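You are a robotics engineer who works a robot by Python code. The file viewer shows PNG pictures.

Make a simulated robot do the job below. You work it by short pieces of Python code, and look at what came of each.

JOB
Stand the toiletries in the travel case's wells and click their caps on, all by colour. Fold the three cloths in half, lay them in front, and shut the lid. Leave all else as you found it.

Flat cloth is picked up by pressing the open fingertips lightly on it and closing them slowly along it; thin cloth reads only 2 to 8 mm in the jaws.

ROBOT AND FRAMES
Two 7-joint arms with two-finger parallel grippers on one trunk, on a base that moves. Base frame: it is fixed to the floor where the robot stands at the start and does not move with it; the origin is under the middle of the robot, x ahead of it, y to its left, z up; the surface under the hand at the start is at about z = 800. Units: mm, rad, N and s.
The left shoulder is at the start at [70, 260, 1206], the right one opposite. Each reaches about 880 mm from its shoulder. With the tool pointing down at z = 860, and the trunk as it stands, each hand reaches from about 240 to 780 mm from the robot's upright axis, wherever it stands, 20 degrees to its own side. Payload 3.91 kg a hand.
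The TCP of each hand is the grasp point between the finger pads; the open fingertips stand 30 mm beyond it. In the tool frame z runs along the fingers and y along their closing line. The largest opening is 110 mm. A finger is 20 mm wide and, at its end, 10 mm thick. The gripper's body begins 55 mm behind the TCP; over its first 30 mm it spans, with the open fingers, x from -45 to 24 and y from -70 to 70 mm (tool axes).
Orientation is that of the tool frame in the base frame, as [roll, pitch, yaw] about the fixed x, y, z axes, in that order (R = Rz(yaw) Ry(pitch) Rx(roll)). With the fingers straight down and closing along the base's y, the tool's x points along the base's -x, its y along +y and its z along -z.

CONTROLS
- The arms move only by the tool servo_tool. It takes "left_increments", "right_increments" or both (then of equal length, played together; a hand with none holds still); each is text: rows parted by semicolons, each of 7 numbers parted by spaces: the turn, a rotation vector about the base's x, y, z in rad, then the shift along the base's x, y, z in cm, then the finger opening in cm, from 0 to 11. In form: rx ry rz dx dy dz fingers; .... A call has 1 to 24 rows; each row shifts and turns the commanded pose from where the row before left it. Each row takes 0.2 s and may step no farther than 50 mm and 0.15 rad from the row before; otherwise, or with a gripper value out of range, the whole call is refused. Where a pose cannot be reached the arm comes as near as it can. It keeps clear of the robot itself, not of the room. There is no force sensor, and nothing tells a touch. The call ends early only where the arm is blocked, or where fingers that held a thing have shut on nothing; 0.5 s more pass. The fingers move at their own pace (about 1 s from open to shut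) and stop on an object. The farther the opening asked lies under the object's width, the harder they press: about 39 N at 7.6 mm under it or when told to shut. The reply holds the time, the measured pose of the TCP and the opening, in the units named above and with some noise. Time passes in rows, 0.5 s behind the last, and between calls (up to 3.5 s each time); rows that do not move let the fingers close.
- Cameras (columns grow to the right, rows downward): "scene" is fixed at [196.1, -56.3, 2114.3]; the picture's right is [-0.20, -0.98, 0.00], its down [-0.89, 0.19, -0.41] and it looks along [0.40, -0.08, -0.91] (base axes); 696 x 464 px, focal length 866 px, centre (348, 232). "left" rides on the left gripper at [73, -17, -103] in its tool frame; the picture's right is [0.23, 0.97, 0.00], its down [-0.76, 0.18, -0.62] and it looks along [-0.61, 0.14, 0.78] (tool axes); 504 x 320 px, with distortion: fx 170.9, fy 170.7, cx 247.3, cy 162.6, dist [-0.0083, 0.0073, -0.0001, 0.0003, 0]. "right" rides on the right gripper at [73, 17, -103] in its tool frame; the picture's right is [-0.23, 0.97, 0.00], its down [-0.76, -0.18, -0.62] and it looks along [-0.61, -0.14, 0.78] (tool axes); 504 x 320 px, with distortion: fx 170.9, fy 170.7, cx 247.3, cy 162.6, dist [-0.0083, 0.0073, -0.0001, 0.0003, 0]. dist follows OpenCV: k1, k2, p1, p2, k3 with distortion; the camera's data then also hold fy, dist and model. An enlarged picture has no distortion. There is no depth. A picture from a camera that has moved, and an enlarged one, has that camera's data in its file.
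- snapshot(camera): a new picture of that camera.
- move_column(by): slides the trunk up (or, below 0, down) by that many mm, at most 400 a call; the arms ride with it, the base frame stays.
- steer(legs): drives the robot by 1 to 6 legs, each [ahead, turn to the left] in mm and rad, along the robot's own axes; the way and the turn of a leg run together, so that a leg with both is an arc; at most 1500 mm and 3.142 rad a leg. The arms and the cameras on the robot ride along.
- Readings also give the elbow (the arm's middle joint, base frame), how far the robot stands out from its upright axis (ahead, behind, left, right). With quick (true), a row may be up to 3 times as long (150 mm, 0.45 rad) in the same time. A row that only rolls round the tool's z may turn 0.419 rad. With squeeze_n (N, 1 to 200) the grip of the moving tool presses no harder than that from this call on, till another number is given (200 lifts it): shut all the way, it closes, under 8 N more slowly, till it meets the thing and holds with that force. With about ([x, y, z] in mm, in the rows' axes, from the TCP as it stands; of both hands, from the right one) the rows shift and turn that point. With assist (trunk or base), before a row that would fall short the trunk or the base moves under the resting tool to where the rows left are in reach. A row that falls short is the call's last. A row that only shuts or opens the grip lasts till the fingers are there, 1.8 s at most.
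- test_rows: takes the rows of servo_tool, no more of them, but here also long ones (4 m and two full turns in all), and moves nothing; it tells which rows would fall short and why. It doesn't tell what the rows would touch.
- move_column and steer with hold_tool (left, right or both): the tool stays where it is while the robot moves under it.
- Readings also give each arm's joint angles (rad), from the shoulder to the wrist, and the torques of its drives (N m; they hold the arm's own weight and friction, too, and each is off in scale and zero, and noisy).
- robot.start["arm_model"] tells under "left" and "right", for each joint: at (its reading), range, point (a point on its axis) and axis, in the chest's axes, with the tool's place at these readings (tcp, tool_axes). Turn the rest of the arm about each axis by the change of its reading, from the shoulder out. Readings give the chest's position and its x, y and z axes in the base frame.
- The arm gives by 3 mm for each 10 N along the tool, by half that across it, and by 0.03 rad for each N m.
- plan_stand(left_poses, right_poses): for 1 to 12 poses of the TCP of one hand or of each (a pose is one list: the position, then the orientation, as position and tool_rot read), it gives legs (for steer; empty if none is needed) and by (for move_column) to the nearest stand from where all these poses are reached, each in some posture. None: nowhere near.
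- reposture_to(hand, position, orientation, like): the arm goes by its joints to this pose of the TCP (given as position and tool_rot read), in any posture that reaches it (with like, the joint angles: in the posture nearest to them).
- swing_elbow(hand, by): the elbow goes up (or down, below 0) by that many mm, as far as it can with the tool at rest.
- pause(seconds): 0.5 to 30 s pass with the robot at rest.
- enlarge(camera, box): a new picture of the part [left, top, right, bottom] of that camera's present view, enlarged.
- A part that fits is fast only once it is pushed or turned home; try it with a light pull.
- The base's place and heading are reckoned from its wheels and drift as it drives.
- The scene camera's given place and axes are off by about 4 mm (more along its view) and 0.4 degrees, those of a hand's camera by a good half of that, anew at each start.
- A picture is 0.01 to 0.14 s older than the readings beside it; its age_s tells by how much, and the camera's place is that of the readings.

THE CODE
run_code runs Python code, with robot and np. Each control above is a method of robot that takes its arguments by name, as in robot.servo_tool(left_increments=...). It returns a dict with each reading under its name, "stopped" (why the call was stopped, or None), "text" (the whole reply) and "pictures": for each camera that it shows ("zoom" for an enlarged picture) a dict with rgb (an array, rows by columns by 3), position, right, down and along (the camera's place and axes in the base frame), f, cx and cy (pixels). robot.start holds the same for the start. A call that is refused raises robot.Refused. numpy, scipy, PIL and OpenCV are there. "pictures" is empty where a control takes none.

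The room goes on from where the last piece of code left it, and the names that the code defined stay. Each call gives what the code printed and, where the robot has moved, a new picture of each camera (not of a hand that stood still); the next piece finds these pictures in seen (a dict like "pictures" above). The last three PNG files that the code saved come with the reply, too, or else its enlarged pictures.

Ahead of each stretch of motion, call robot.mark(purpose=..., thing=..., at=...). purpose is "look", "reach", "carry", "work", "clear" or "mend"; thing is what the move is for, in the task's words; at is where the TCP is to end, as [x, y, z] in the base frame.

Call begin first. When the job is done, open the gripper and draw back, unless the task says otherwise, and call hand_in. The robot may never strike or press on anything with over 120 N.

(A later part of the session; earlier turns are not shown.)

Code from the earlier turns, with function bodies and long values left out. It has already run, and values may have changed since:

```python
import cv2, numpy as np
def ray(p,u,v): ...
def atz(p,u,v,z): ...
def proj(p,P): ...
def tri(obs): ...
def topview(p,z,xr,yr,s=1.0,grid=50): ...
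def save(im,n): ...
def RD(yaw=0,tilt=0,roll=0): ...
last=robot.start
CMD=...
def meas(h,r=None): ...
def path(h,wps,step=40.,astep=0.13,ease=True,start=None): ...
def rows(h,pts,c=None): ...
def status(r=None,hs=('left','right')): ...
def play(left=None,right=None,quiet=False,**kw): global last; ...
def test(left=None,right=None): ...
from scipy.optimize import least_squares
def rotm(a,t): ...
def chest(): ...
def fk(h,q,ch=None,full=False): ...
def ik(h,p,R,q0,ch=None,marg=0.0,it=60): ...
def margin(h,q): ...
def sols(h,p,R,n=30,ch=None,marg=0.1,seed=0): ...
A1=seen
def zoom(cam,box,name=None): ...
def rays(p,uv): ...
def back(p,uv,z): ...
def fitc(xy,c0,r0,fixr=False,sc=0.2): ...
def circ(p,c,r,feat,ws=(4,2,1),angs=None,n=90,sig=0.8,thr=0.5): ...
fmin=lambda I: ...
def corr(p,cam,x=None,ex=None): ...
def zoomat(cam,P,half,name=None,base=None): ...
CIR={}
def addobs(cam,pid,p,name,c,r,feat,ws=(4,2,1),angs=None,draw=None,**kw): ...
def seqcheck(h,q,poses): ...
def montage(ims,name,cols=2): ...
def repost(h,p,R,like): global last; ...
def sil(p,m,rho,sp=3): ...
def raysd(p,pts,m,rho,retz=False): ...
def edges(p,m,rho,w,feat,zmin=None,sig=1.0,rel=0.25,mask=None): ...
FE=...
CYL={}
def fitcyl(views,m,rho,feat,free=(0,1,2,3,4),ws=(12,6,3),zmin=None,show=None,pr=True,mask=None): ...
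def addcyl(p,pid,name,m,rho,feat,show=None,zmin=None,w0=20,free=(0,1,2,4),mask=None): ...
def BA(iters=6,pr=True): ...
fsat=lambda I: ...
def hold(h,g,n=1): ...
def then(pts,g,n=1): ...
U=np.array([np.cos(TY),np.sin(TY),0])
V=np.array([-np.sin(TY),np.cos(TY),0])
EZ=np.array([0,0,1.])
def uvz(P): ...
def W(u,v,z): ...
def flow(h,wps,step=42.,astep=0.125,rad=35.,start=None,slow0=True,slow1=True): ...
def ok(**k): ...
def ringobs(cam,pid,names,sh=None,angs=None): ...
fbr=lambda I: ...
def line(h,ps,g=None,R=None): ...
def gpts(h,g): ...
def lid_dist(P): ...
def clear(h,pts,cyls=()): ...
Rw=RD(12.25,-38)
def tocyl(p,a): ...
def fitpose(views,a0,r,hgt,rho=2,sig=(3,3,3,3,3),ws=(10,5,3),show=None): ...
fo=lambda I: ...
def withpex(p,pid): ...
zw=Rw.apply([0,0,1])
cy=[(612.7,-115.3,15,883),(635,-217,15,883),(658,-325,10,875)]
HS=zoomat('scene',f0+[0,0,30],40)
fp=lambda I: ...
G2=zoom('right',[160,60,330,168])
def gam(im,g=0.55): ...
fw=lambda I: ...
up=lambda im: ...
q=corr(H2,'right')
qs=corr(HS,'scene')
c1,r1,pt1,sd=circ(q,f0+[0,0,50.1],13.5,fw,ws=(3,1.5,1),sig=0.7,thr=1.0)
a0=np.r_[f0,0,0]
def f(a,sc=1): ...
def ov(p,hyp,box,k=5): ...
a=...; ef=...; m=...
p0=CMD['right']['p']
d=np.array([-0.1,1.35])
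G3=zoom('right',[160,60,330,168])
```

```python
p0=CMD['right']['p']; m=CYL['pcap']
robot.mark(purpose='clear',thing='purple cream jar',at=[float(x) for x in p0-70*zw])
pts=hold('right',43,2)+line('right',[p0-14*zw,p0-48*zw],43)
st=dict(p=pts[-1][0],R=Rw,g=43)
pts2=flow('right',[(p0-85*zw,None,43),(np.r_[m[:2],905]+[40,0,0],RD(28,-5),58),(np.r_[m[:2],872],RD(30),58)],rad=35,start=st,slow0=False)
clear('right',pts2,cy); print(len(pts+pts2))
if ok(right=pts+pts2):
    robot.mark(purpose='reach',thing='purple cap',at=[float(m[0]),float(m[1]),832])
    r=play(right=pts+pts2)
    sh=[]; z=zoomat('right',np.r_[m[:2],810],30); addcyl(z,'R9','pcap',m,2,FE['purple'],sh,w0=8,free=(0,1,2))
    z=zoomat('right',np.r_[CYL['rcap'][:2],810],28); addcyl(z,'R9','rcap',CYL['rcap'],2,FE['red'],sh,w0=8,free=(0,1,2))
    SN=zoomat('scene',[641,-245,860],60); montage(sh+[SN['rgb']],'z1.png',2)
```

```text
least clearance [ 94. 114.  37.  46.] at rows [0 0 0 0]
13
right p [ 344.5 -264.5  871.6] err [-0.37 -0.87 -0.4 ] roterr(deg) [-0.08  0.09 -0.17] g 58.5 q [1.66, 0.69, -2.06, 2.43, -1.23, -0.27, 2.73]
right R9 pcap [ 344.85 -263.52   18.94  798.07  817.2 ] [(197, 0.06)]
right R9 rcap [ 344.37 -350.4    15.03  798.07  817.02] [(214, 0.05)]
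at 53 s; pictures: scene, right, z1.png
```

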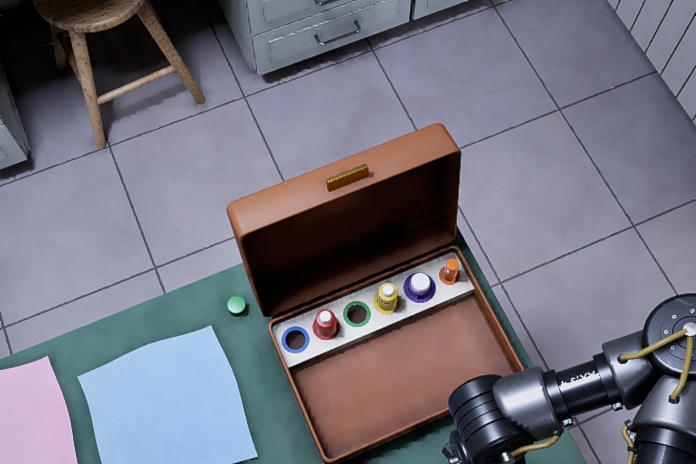

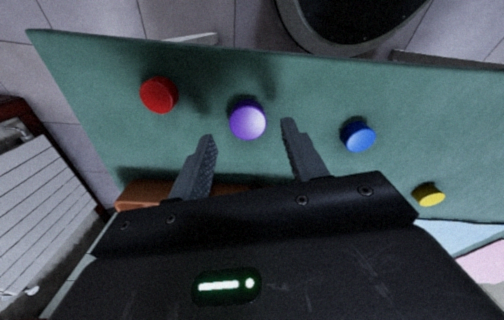

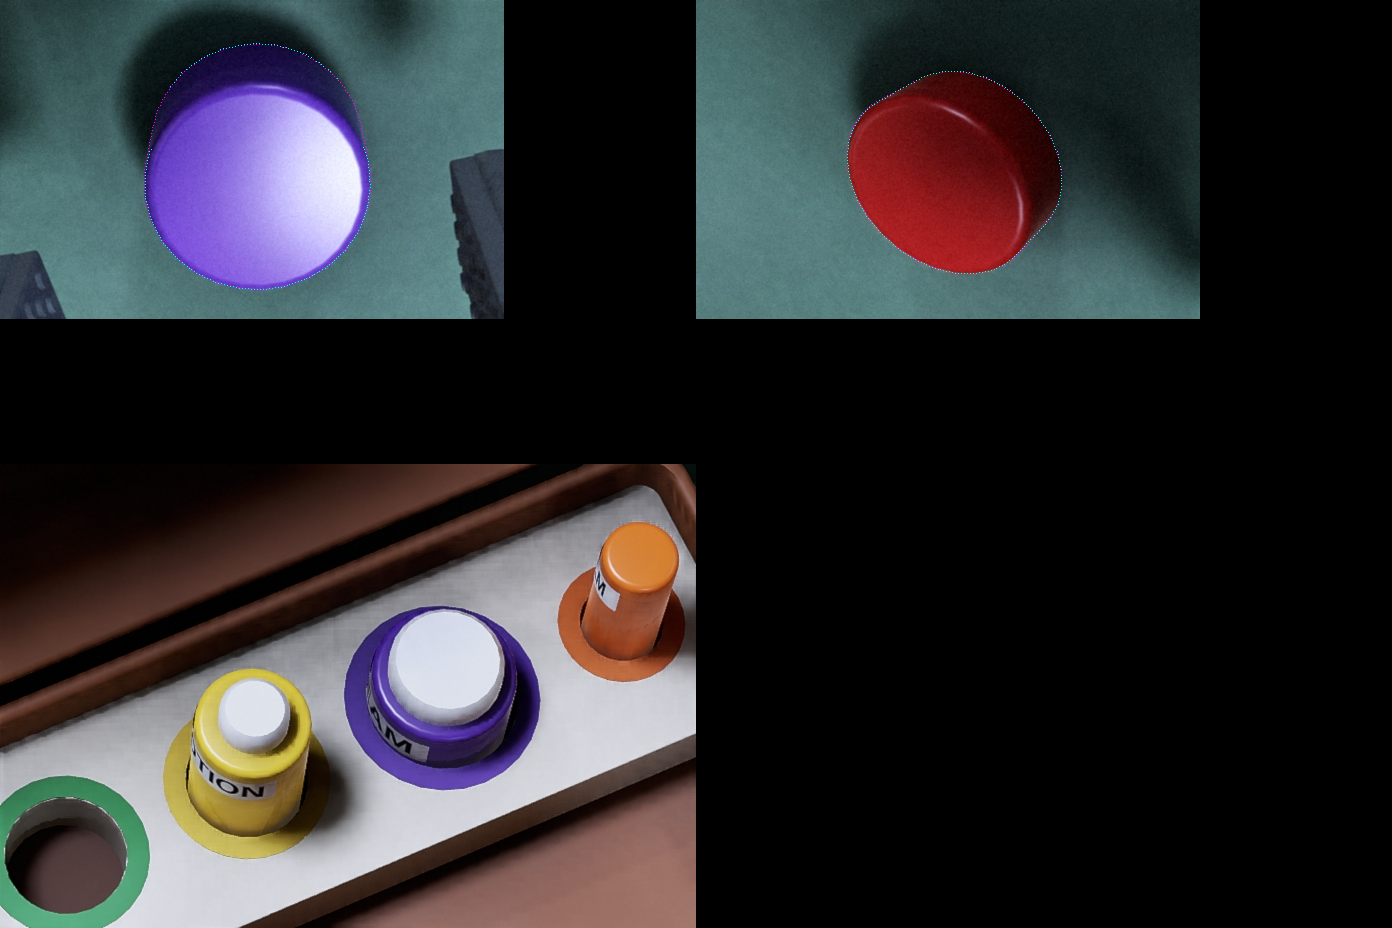

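```python
BA(pr=False)
qs=corr(SN,'scene'); NK={}
for k,zz,rr in (('purple',854.2,13.3),('yellow',880.5,7.5)):
    c,r_,pt,sd=circ(qs,np.r_[CIR['w_'+k][:2],zz],rr,fw,ws=(1.5,1,0.7),sig=0.7); NK[k]=c; print(k,c,r_,len(pt),round(sd,2),'well',CIR['w_'+k][:2])
SR=zoomat('scene',[613,-115,860],40); c,r_,pt,sd=circ(corr(SR,'scene'),np.r_[CIR['w_red'][:2],880.5],7.5,fw,ws=(1.5,1,0.7),sig=0.7); NK['red']=c; print('red',c,r_,len(pt),sd,CIR['w_red'][:2])
m=CYL['pcap']; print(m)
r=play(right=then(then(path('right',[(np.r_[m[:2]+[0.3,0.6],832],None,56)],step=25),56),0),squeeze_n=200)
p,R,g=meas('right'); held=p[2]-m[3]; print('cap foot below tcp',held)
GC=zoom('right',[197,95,297,170]); GC['cam']='right'; sh=[]
m1,_=fitcyl([GC],m,2,FE['purple'],free=(0,1),ws=(8,4,3),show=sh); inh=R.inv().apply(np.r_[m1[:2],m1[3]]-p); print('in tool',inh)
if 33<g<39:
    Rc=RD(15); p0=CMD['right']['p']; tgt=np.r_[NK['purple'][:2],863]-Rc.apply(inh)
    pts=flow('right',[(p0+[0,0,75],None,0),(W(500,-404,920),Rc,0),(tgt+[0,0,22],Rc,0),(tgt,None,0)],rad=30)
    clear('right',[(a,b,38) for a,b,_ in pts],cy)
    if ok(right=pts):
        robot.mark(purpose='carry',thing='purple cap',at=[float(x) for x in tgt-[0,0,18]])
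        r=play(right=pts)
        H1=zoom('right',[197,85,297,170]); H1['cam']='right'; sh.append(gam(H1['rgb']))
montage(sh,'z1.png')
```

```text
purple [ 647.34 -272.47  854.2 ] 13.859399016223803 75 0.2 well [ 646.76 -273.12]
yellow [ 634.82 -216.71  880.5 ] 7.986745974842045 72 0.19 well [ 634.61 -217.41]
red [ 612.13 -114.87  880.5 ] 7.964239668177034 71 0.1768307571654097 [ 612.53 -115.68]
[ 344.81 -263.62   18.89  798.05  817.24]
right p [ 345.2 -263.4  832. ] err [ 0.09 -0.38  0.  ] roterr(deg) [-0.08  0.09 -0.17] g 36.6 q [1.55, 0.68, -2.07, 2.35, -1.2, -0.36, 2.65]
cap foot below tcp 33.95179032389001
[ 344.87 -263.37   18.89  798.05  817.24] [(138, 0.05)]
in tool [ 0.2   0.2  33.95]
least clearance [ 14. 101.  12.  15.] at rows [10 10 10 10]
right p [ 646.9 -272.7  896.8] err [-0.69 -0.09 -0.15] roterr(deg) [-0.03 -0.25  0.22] g 36.6 q [1.68, 0.35, -2.08, 1.07, -1.19, 0.31, 2.06]
at 58 s; pictures: scene, right, z1.png
```

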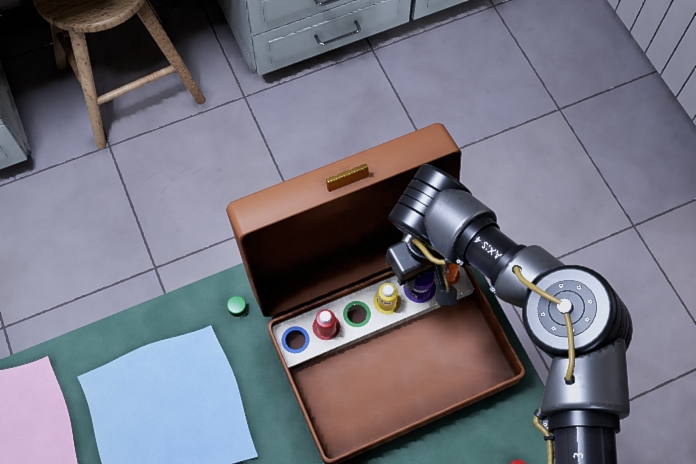

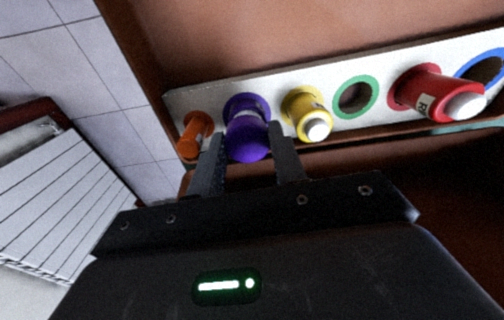

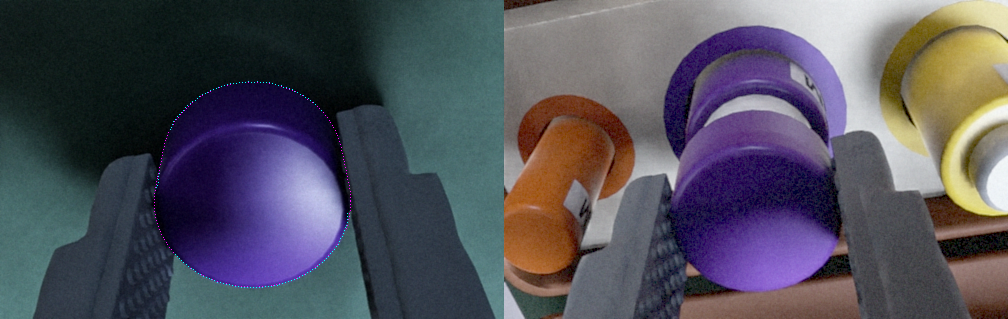

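```python
H2=zoomat('right',[647,-273,850],22); q=corr(H2,'right'); im=gam(H2['rgb']).copy(); p,R,g=meas('right'); cf=p+R.apply(inh); print('cap foot',cf)
c,r_,pt,sd=circ(q,CIR['w_purple'][:3],26,fmin,ws=(2,1),angs=(130,260)); print('ring',c,r_)
cn,rn,pt,sd=circ(q,[647,-273,844.8],15,fw,ws=(2,1,0.7),angs=(145,245)); print('neck base',cn,rn,sd)
xy=back(q,pt,844.8)[:,:2]; print('with r=15',fitc(xy,cn,15,True)[0])
for u,v in pt: cv2.circle(im,(int(round(u)),int(round(v))),0,(0,255,255),-1)
for u,v in sil(q,[cf[0],cf[1],18.9,cf[2],cf[2]+19.2],2)[0]: cv2.circle(im,(int(round(u)),int(round(v))),0,(255,255,0),-1)
sh=[im]
zy=zoomat('right',[635,-217,865],30)
my,_=fitcyl([zy],[634.6,-217.4,15,804.5,870.7],2,FE['yellow'],free=(0,1),ws=(8,4,3),show=sh,zmin=855)
cy_,ry,pt,sd=circ(corr(zy,'right'),[my[0],my[1],880.5],7.5,fw,ws=(2,1,0.7),sig=0.7); print('yellow neck top',cy_,ry,sd)
montage(sh,'z1.png')
```

```text
cap foot [ 646.79 -272.57  862.85]
ring [ 647.06 -272.9   826.81] 25.976306864958126
neck base [ 647.35 -272.31  844.8 ] 15.043963068302062 0.0387020188026352
with r=15 [ 647.3  -272.32   15.  ]
[ 635.07 -216.82   15.    804.5   870.7 ] [(86, 0.05)]
yellow neck top [ 634.71 -217.16  880.5 ] 7.524409058135137 0.12348154690542087
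at 58 s; pictures: z1.png
```

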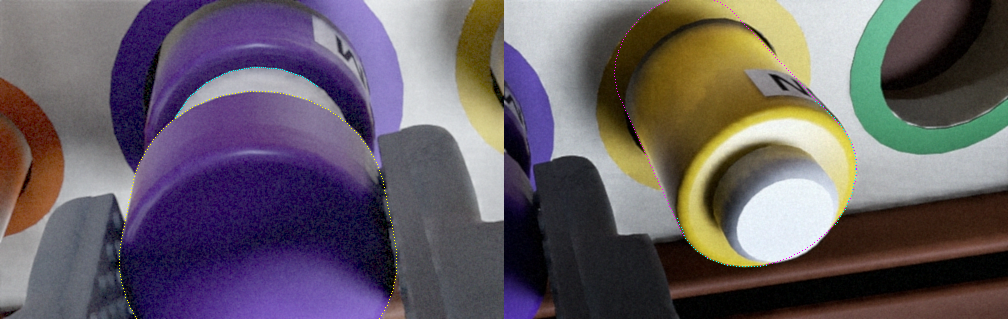

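```python
p0=CMD['right']['p']; xy=p0[:2]+[0.4,0.25]; seat=844.8+held
robot.mark(purpose='work',thing='purple cap',at=[float(xy[0]),float(xy[1]),float(seat)])
print(last['right_joint torques'])
r=play(right=line('right',[np.r_[xy,z] for z in (893,889,885,881,878,seat-4)]))
p,R,g=meas('right'); print('above seat',p[2]-seat,'force',(p[2]-CMD['right']['p'][2])/0.3,last['right_joint torques'])
H3=zoom('right',[197,85,297,170]); montage([gam(H1['rgb']),gam(H3['rgb'])],'z1.png')
```

```text
[17.06, -0.5, 4.76, -2.57, 0.1, -0.18, -0.08]
right p [ 647.7 -272.4  879.3] err [-0.29 -0.04  4.55] roterr(deg) [-0.12 -0.33  0.22] g 36.6 q [1.65, 0.34, -2.09, 1.04, -1.17, 0.3, 2.05]
above seat 0.548209676109991 force 15.160698920366638 [13.86, -1.36, 3.57, -1.16, 0.14, 0.15, -0.08]
at 59 s; pictures: scene, right, z1.png
```

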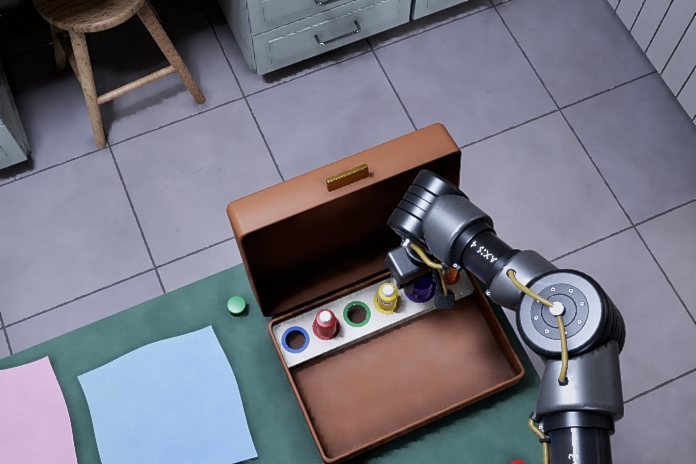

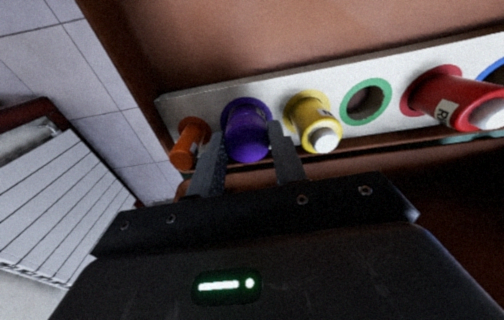

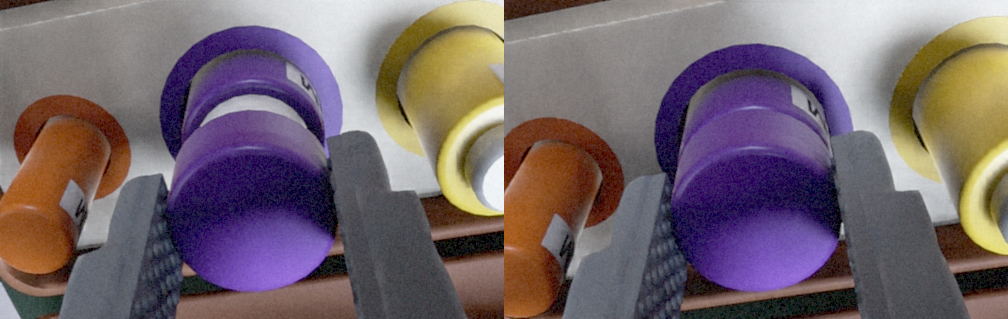

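```python
r=play(right=line('right',[np.r_[xy,seat-z] for z in (8,12,15)]))
p,R,g=meas('right'); print('above seat',p[2]-seat,'force',(p[2]-CMD['right']['p'][2])/0.3,last['right_joint torques'])
H4=zoom('right',[197,85,297,170]); montage([gam(H3['rgb']),gam(H4['rgb'])],'z1.png')
```

```text
right p [ 647.6 -272.5  877.8] err [-0.39 -0.14 14.05] roterr(deg) [-0.05 -0.61  0.22] g 36.9 q [1.64, 0.34, -2.08, 1.03, -1.17, 0.3, 2.05]
above seat -0.951790323890009 force 46.827365587033306 [6.62, -2.46, 0.94, 0.0, 0.71, -0.12, -0.15]
at 60 s; pictures: scene, z1.png
```

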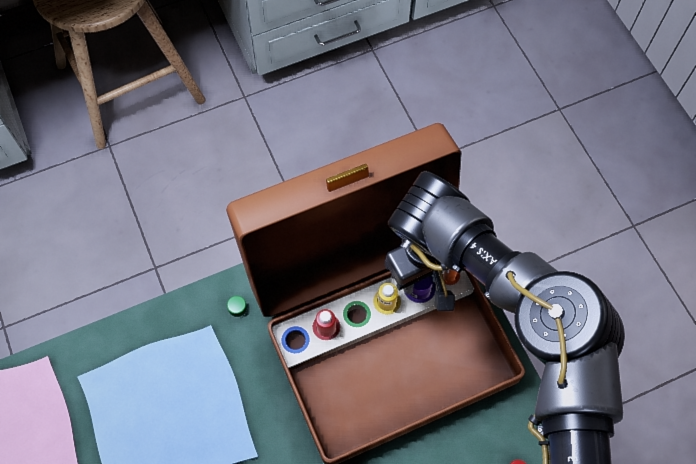

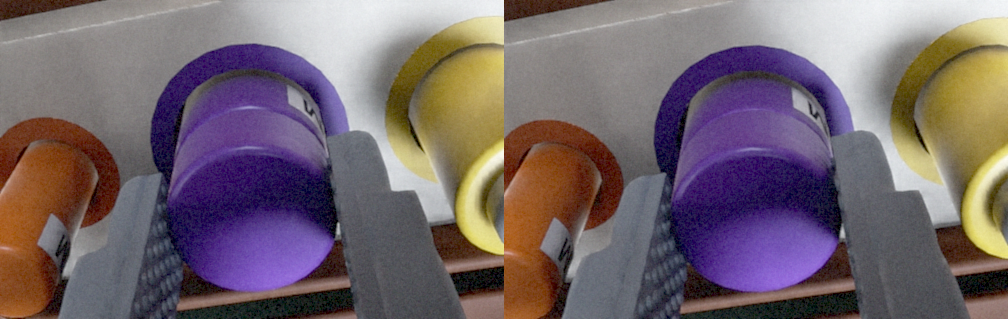

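```python
r=play(right=line('right',[np.r_[xy,seat+z] for z in (-6,1,5.5)]))
print(last['right_joint torques'])
H5=zoom('right',[197,85,297,170]); montage([gam(H4['rgb']),gam(H5['rgb'])],'z1.png')
```

```text
right p [ 647.8 -273.   884.2] err [-0.19 -0.64 -0.05] roterr(deg) [ 0.08 -0.22  0.22] g 36.6 q [1.66, 0.34, -2.07, 1.05, -1.19, 0.3, 2.05]
[16.87, -1.28, 4.61, -2.52, 0.05, -0.05, -0.17]
at 61 s; pictures: scene, right, left, z1.png
```

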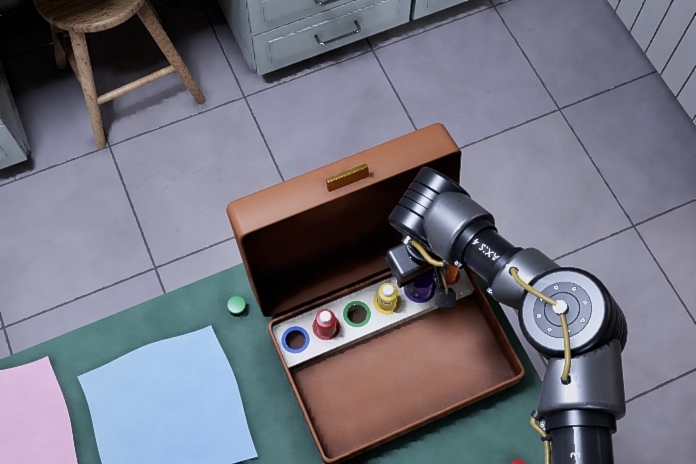

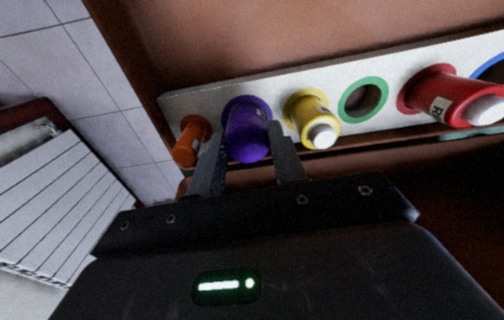

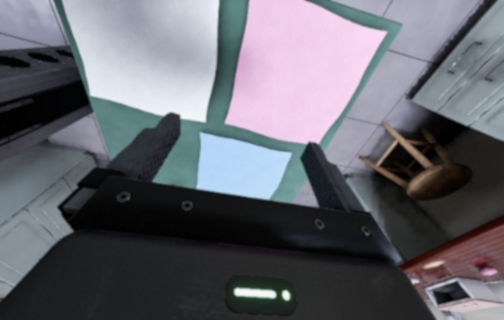

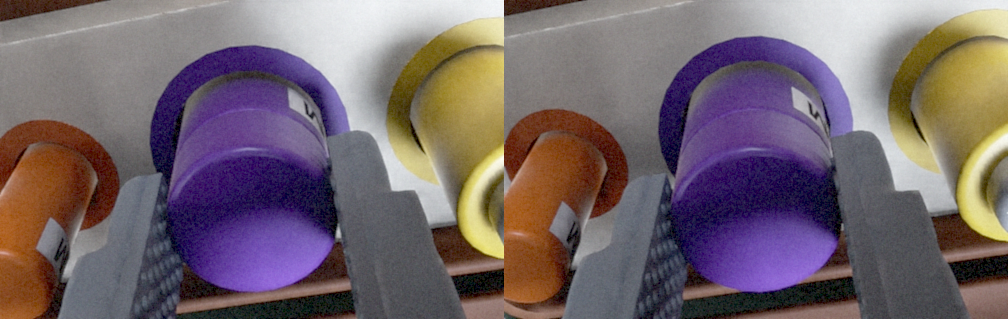

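```python
m=CYL['rcap']
robot.mark(purpose='clear',thing='purple cap',at=[float(xy[0]),float(xy[1]),925])
pts=line('right',[np.r_[xy,seat+1],np.r_[xy,seat-1]]); pts=then(pts,45,2); pts+=line('right',[np.r_[xy,seat+10]],45)
st=dict(p=pts[-1][0],R=Rc,g=45)
pts2=flow('right',[(np.r_[xy,935],None,45),(np.r_[m[:2],905]+[45,5,0],RD(20),50),(np.r_[m[:2],868],RD(20),50)],rad=25,start=st,slow0=False)
clear('right',pts2,cy); print(len(pts+pts2))
if ok(right=pts+pts2):
    r=play(right=pts,quiet=True) if False else None
    robot.mark(purpose='reach',thing='red cap',at=[float(m[0]),float(m[1]),832])
    r=play(right=pts+pts2)
    sh=[]; z=zoomat('right',np.r_[m[:2],810],28); mm=addcyl(z,'R10','rcap',m,2,FE['red'],sh,w0=8,free=(0,1,2))
    SN=zoomat('scene',[641,-245,860],60); montage(sh+[cv2.resize(SN['rgb'],(480,320))],'z1.png',2)
```

```text
least clearance [ 24. 114.  18.  26.] at rows [0 0 0 0]
15
right p [ 343.1 -350.7  868.5] err [-1.06 -0.12  0.5 ] roterr(deg) [-0.01 -0.25  0.03] g 49.8 q [1.7, 1.0, -2.11, 2.38, -1.22, -0.26, 2.54]
right R10 rcap [ 344.2  -350.53   14.97  798.05  817.22] [(194, 0.05)]
at 65 s; pictures: scene, right, z1.png
```

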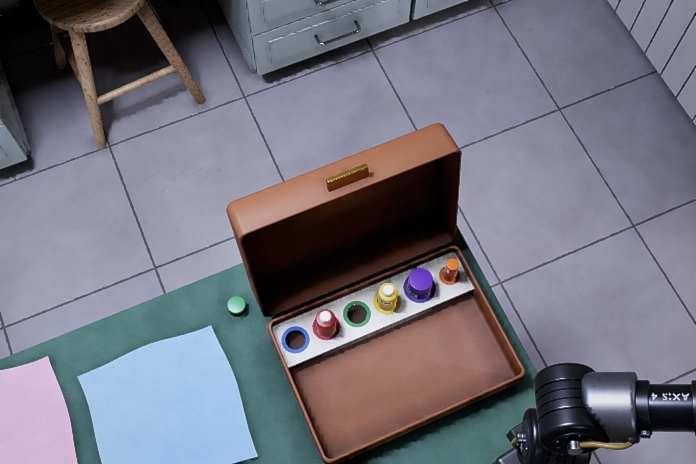

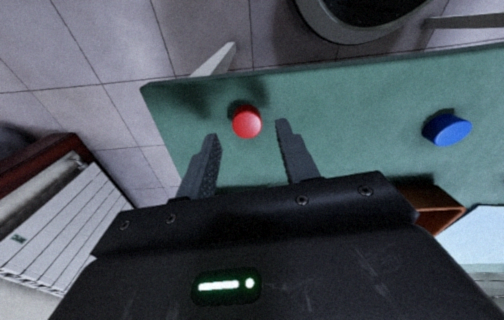

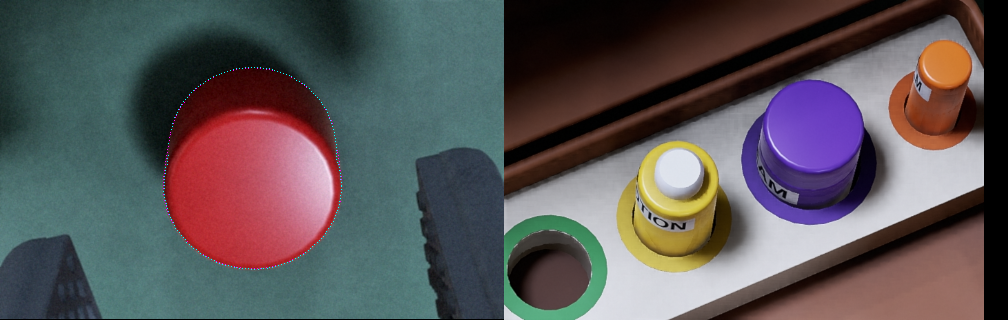

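```python
def capcarry(name,col,mm,off):
    global held,inh,H1
    m=CYL[name]
    r=play(right=then(then(path('right',[(np.r_[mm[:2]+off,831.5],None,48)],step=25),48),0))
    p,R,g=meas('right'); held=p[2]-m[3]
    GC=zoom('right',[197,95,297,170]); GC['cam']='right'; sh=[]
    m1,_=fitcyl([GC],np.r_[mm[:2],14.95,m[3:]],2,FE[col],free=(0,1),ws=(8,4,3),show=sh); inh=R.inv().apply(np.r_[m1[:2],m1[3]]-p); print('in tool',inh)
    assert 26<g<31
    p0=CMD['right']['p']; nk=(NK[col][:2]+CIR['w_'+col][:2])/2; tgt=np.r_[nk,889]-Rc.apply(inh); v=uvz(tgt)[1]
    pts=flow('right',[(p0+[0,0,75],None,0),(W(505,v,945),Rc,0),(tgt+[0,0,20],Rc,0),(tgt,None,0)],rad=35)
    clear('right',[(a,b,30) for a,b,_ in pts],cy)
    if ok(right=pts):
        robot.mark(purpose='carry',thing=col+' cap',at=[float(x) for x in tgt-[0,0,18]])
        r=play(right=pts)
        H1=zoom('right',[197,85,297,170]); H1['cam']='right'
        H2=zoomat('right',np.r_[nk,878],20); q=corr(H2,'right'); im=gam(H2['rgb']).copy(); p,R,g=meas('right'); cf=p+R.apply(inh); print('cap foot',cf)
        cn,rn,pt,sd=circ(q,np.r_[nk,870.7],9,fw,ws=(2,1,0.7),angs=(150,240)); print('neck base',cn,rn,sd,'with r=9',fitc(back(q,pt,870.7)[:,:2],cn,9,True)[0])
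        for u,v in pt: cv2.circle(im,(int(round(u)),int(round(v))),0,(0,255,255),-1)
        for u,v in sil(q,[cf[0],cf[1],14.95,cf[2],cf[2]+19.2],2)[0]: cv2.circle(im,(int(round(u)),int(round(v))),0,(255,255,0),-1)
        print('ring',circ(corr(H1,'right'),CIR['w_'+col][:3],22,fmin,ws=(2,1),angs=(140,250))[:2],CIR['w_'+col])
        sh.append(im)
    montage(sh,'z1.png')
capcarry('rcap','red',mm,[0.7,0.1])
```

```text
right p [ 344.4 -351.1  831.5] err [-0.5  -0.67  0.  ] roterr(deg) [-0.09 -0.03 -0.03] g 28.8 q [1.58, 0.98, -2.12, 2.3, -1.15, -0.34, 2.46]
[ 344.39 -351.04   14.95  798.05  817.22] [(110, 0.06)]
in tool [-0.01  0.12 33.45]
least clearance [ 20.  10.  65. 166.] at rows [12 12 12  7]
right p [ 611.7 -115.3  922.1] err [-0.65  0.09 -0.35] roterr(deg) [ 0.12 -0.09 -0.13] g 28.8 q [1.73, 0.12, -2.01, 1.21, -1.23, 0.29, 2.42]
cap foot [ 611.73 -115.11  888.65]
neck base [ 612.35 -115.07  870.7 ] 9.154367335218248 0.029991431553374408 with r=9 [ 612.18 -115.12    9.  ]
ring (array([ 612.55, -115.68,  826.81]), np.float64(21.81592551115514)) [ 612.53 -115.68  826.81   21.95]
at 70 s; pictures: scene, right, z1.png
```

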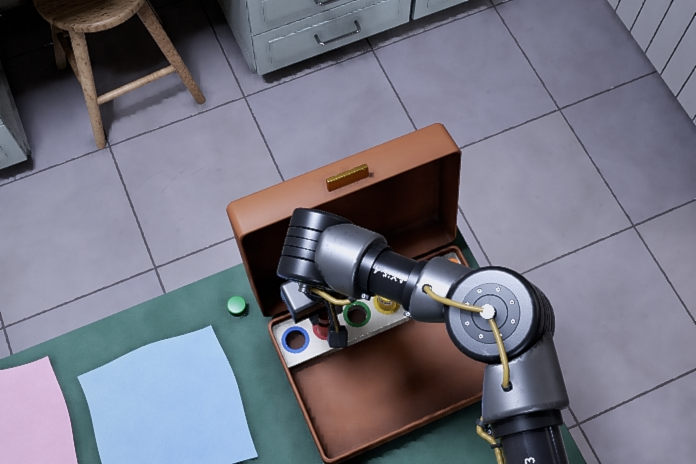

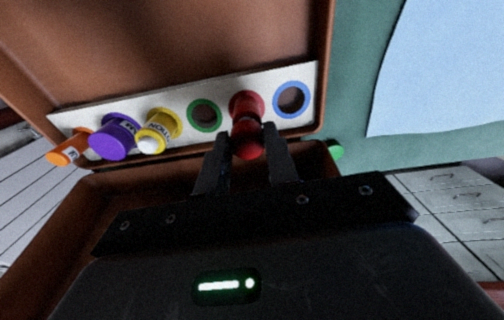

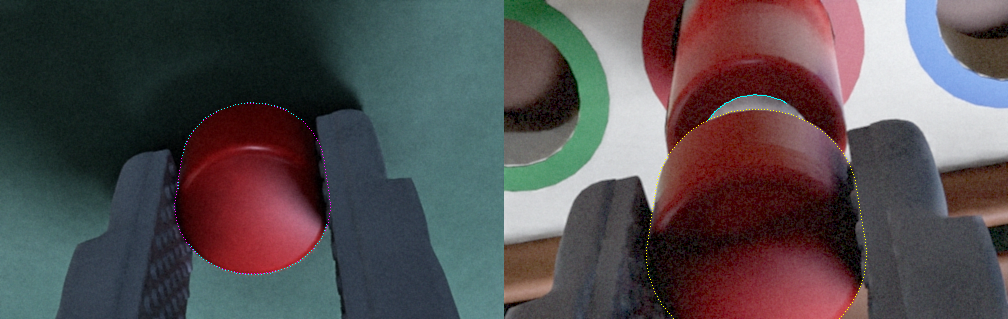

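```python
def press(col,d):
    global xy,seat
    p0=CMD['right']['p']; xy=p0[:2]+d; seat=870.5+held
    robot.mark(purpose='work',thing=col+' cap',at=[float(xy[0]),float(xy[1]),float(seat)])
    t0=last['right_joint torques'][0]
    r=play(right=line('right',[np.r_[xy,seat+z] for z in (14,10,6,1,-5,-11,-15)]))
    p,R,g=meas('right'); print('above seat',p[2]-seat,'torque change',t0-last['right_joint torques'][0])
    H4=zoom('right',[197,85,297,170]); ims=[gam(H4['rgb'])]
    if p[2]-seat<2:
        r=play(right=line('right',[np.r_[xy,seat+z] for z in (-6,1,5.5)]))
        ims.append(gam(zoom('right',[197,85,297,170])['rgb']))
    montage(ims,'z1.png')
press('red',[0.3,0])
```

```text
right p [ 611.9 -115.4  901.6] err [-0.75 -0.01 12.65] roterr(deg) [ 0.2  -0.66 -0.18] g 28.8 q [1.69, 0.11, -2.04, 1.19, -1.18, 0.27, 2.42]
above seat -2.351790323889986 torque change 10.020000000000001
right p [ 612.  -115.9  909.2] err [-0.65 -0.51 -0.25] roterr(deg) [ 0.1  -0.27 -0.07] g 28.8 q [1.71, 0.12, -2.03, 1.2, -1.2, 0.28, 2.42]
at 73 s; pictures: scene, right, z1.png
```

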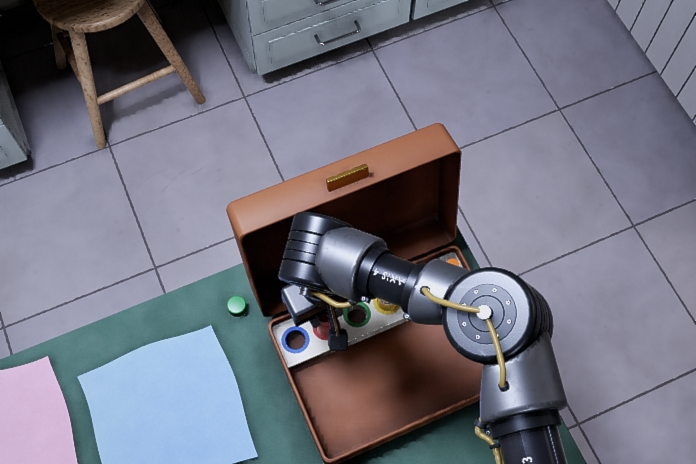

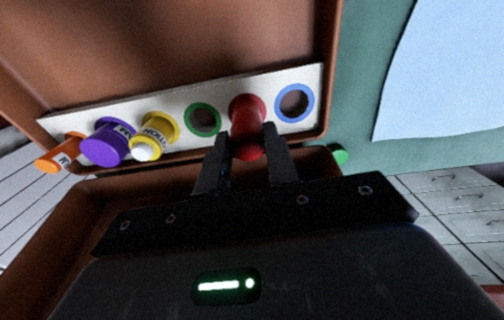

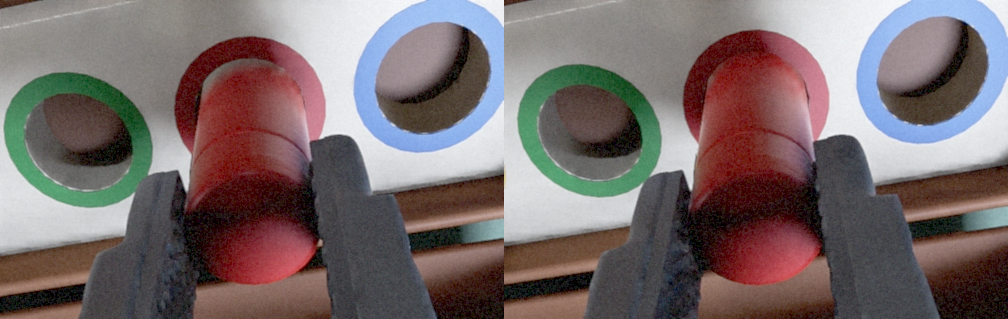

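```python
m=CYL['ycap']
robot.mark(purpose='clear',thing='red cap',at=[float(xy[0]),float(xy[1]),945])
pts=line('right',[np.r_[xy,seat+0.5],np.r_[xy,seat-2]]); pts=then(pts,46,2); pts+=line('right',[np.r_[xy,seat+10]],46)
st=dict(p=pts[-1][0],R=Rc,g=46)
pts2=flow('right',[(np.r_[xy,950],None,46),(W(500,-200,945),RD(25),50),(np.r_[m[:2],900]+[25,-15,0],RD(46),50),(np.r_[m[:2],868],RD(48),50)],rad=25,start=st,slow0=False)
clear('right',pts2,cy); print(len(pts+pts2))
if ok(right=pts+pts2):
    robot.mark(purpose='reach',thing='yellow cap',at=[float(m[0]),float(m[1]),832])
    r=play(right=pts+pts2)
    sh=[]; z=zoomat('right',np.r_[m[:2],810],28); mm=addcyl(z,'R11','ycap',m,2,FE['yellow'],sh,w0=12,free=(0,1,2))
    SN=zoomat('scene',[625,-165,860],70); montage(sh+[cv2.resize(SN['rgb'],(480,320))],'z1.png',2)
```

```text
least clearance [ 32.  36.  70. 180.] at rows [0 0 0 0]
14
right p [382.   21.8 868.1] err [-0.42 -0.2   0.1 ] roterr(deg) [-0.25 -0.28  0.22] g 49.8 q [1.64, -0.12, -1.93, 1.87, -1.2, -0.04, 2.7]
right R11 ycap [382.08  21.99  14.89 798.05 817.16] [(115, 0.03)]
at 76 s; pictures: scene, right, z1.png
```

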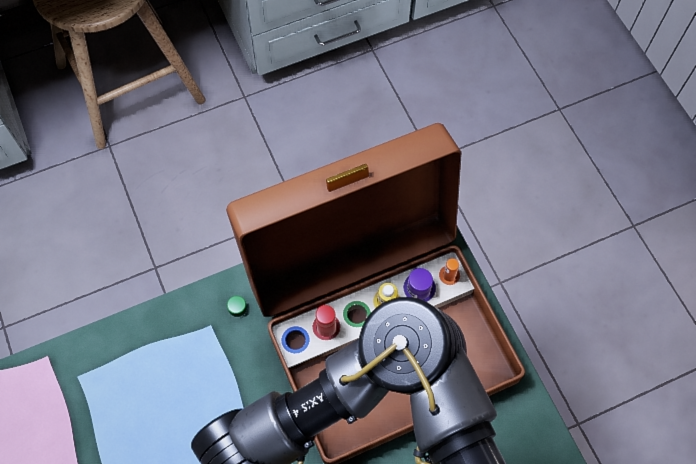

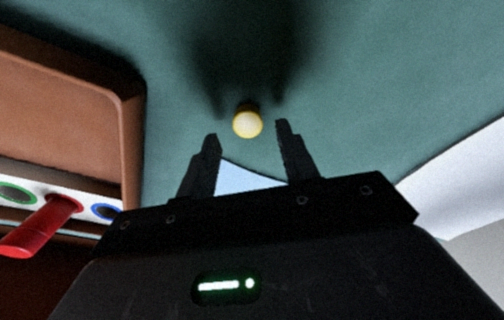

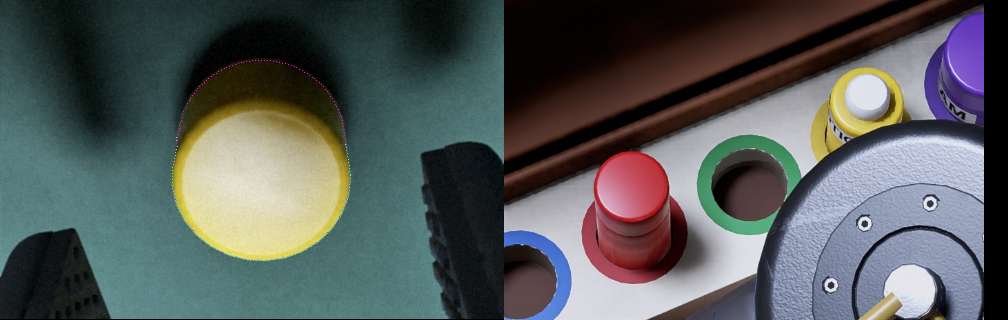

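```python
cy=[(612.5,-115.5,15,890),(634.7,-217,15,881),(647,-273,19,865),(658,-325,10,875)]
capcarry('ycap','yellow',mm,[0.3,0.2])
```

```text
right p [382.1  22.2 831.4] err [-0.28  0.01 -0.1 ] roterr(deg) [-0.3  -0.16  0.22] g 28.5 q [1.57, -0.13, -1.98, 1.81, -1.17, -0.1, 2.65]
[382.04  22.    14.95 798.05 817.16] [(98, 0.08)]
in tool [ 0.12  0.1  33.35]
least clearance [19. 64. 12. 31. 77.] at rows [12 12 12 12 12]
right p [ 634.6 -217.1  921.9] err [-0.26  0.03 -0.45] roterr(deg) [-0.02 -0.01 -0.18] g 28.5 q [1.74, 0.28, -2.06, 1.18, -1.22, 0.32, 2.22]
cap foot [ 634.46 -217.05  888.55]
neck base [ 635.06 -216.95  870.7 ] 9.196328059271547 0.03619708941481793 with r=9 [ 634.85 -217.01    9.  ]
ring (array([ 634.49, -217.24,  826.81]), np.float64(21.822710768260634)) [ 634.61 -217.41  826.81   21.95]
at 81 s; pictures: scene, right, z1.png
```

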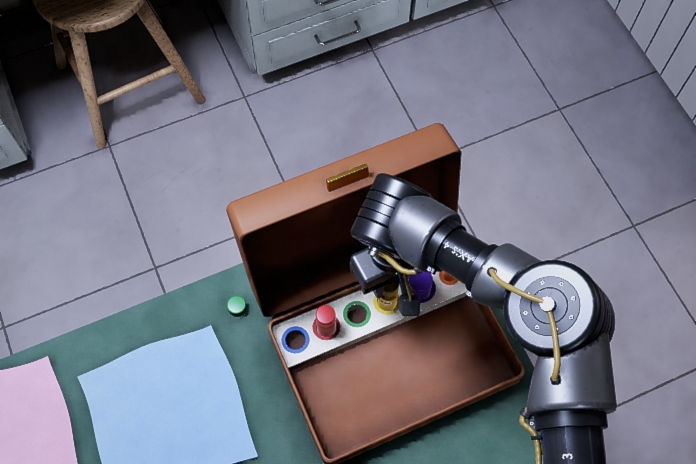

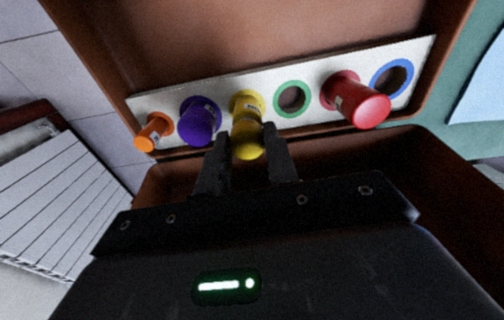

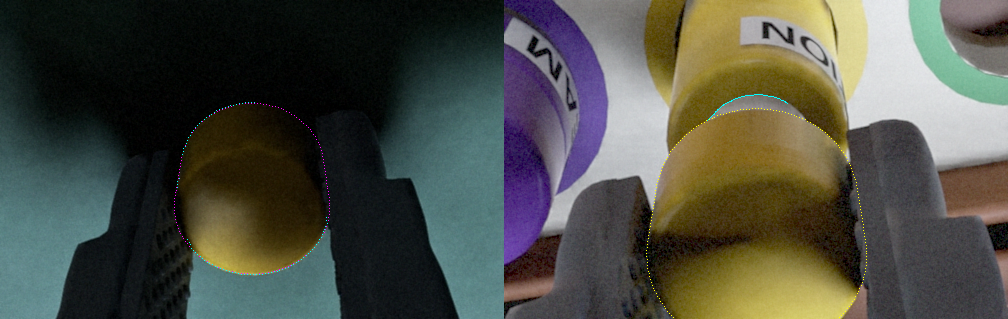

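```python
press('yellow',[0.4,0])
```

```text
right p [ 634.5 -217.1  903.2] err [-0.76  0.03 14.35] roterr(deg) [-0.21 -0.47 -0.18] g 28.5 q [1.7, 0.27, -2.09, 1.15, -1.17, 0.3, 2.22]
above seat -0.6517903238899407 torque change 10.43
right p [ 634.4 -217.3  909.2] err [-0.86 -0.17 -0.15] roterr(deg) [-0.02 -0.01 -0.18] g 28.5 q [1.71, 0.28, -2.08, 1.16, -1.19, 0.31, 2.22]
at 84 s; pictures: scene, right, z1.png
```

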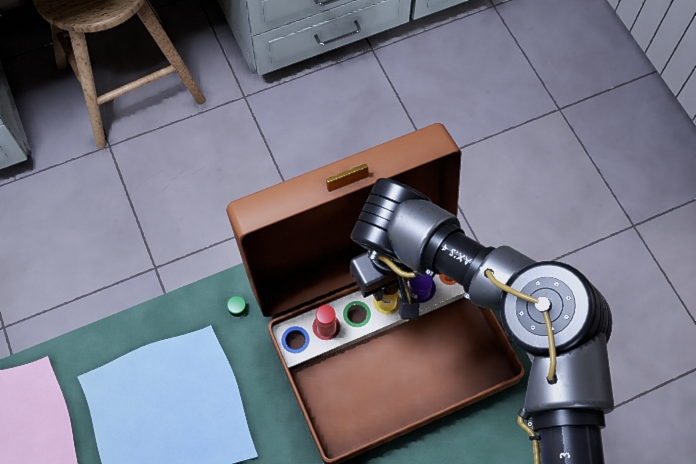

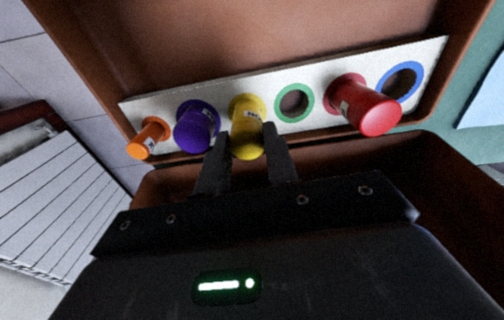

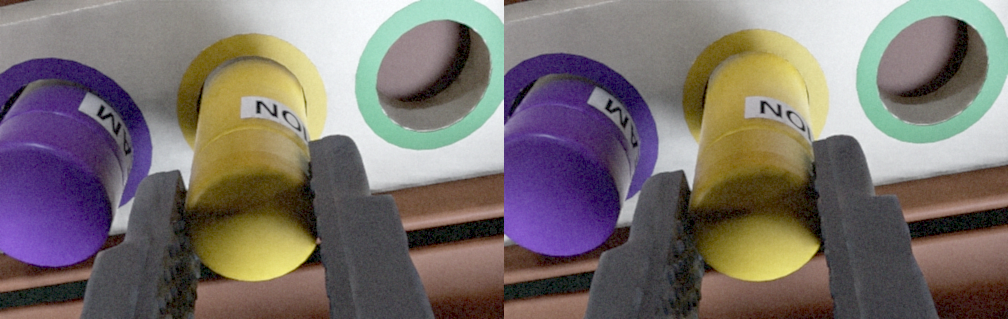

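```python
def tv(p,z,ur,vr,s=1.5,grid=50,cam=None):
    p=corr(p,cam) if cam else p
    us=np.arange(ur[1],ur[0],-1/s); vs=np.arange(vr[1],vr[0],-1/s); A,B=np.meshgrid(us,vs,indexing='ij')
    uv=proj(p,A[...,None]*U+B[...,None]*V+EZ*z).astype(np.float32)
    im=cv2.remap(np.ascontiguousarray(p['rgb']),uv[...,0],uv[...,1],cv2.INTER_CUBIC)
    if grid:
        o=im.copy()
        for x in range(int(np.ceil(ur[0]/grid))*grid,int(ur[1]),grid): r=int(round((ur[1]-x)*s)); cv2.line(o,(0,r),(im.shape[1],r),(0,0,0),1)
        for y in range(int(np.ceil(vr[0]/grid))*grid,int(vr[1]),grid): c=int(round((vr[1]-y)*s)); cv2.line(o,(c,0),(c,im.shape[0]),(0,0,0),1)
        im=cv2.addWeighted(im,0.72,o,0.28,0)
        for x in range(int(np.ceil(ur[0]/grid))*grid,int(ur[1]),grid): cv2.putText(im,str(x),(2,int(round((ur[1]-x)*s))-2),0,0.4,(255,255,0),1)
        for y in range(int(np.ceil(vr[0]/grid))*grid,int(vr[1]),grid): cv2.putText(im,str(y),(int(round((vr[1]-y)*s))+2,12),0,0.4,(255,255,0),1)
    return im
Lnow=robot.snapshot(camera='left')['pictures']['left']
save(tv(Lnow,801,(200,760),(-120,430),1.4,cam='left'),'z1.png')
save(tv(A1['left'],801,(200,760),(-120,430),1.4,cam='left'),'z2.png')
ZC=zoom('scene',[0,290,280,464]); save(tv(ZC,801,(400,760),(-120,430),1.4,cam='scene'),'z3.png')
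```

```text
at 84 s; pictures: z1.png, z2.png, z3.png
```

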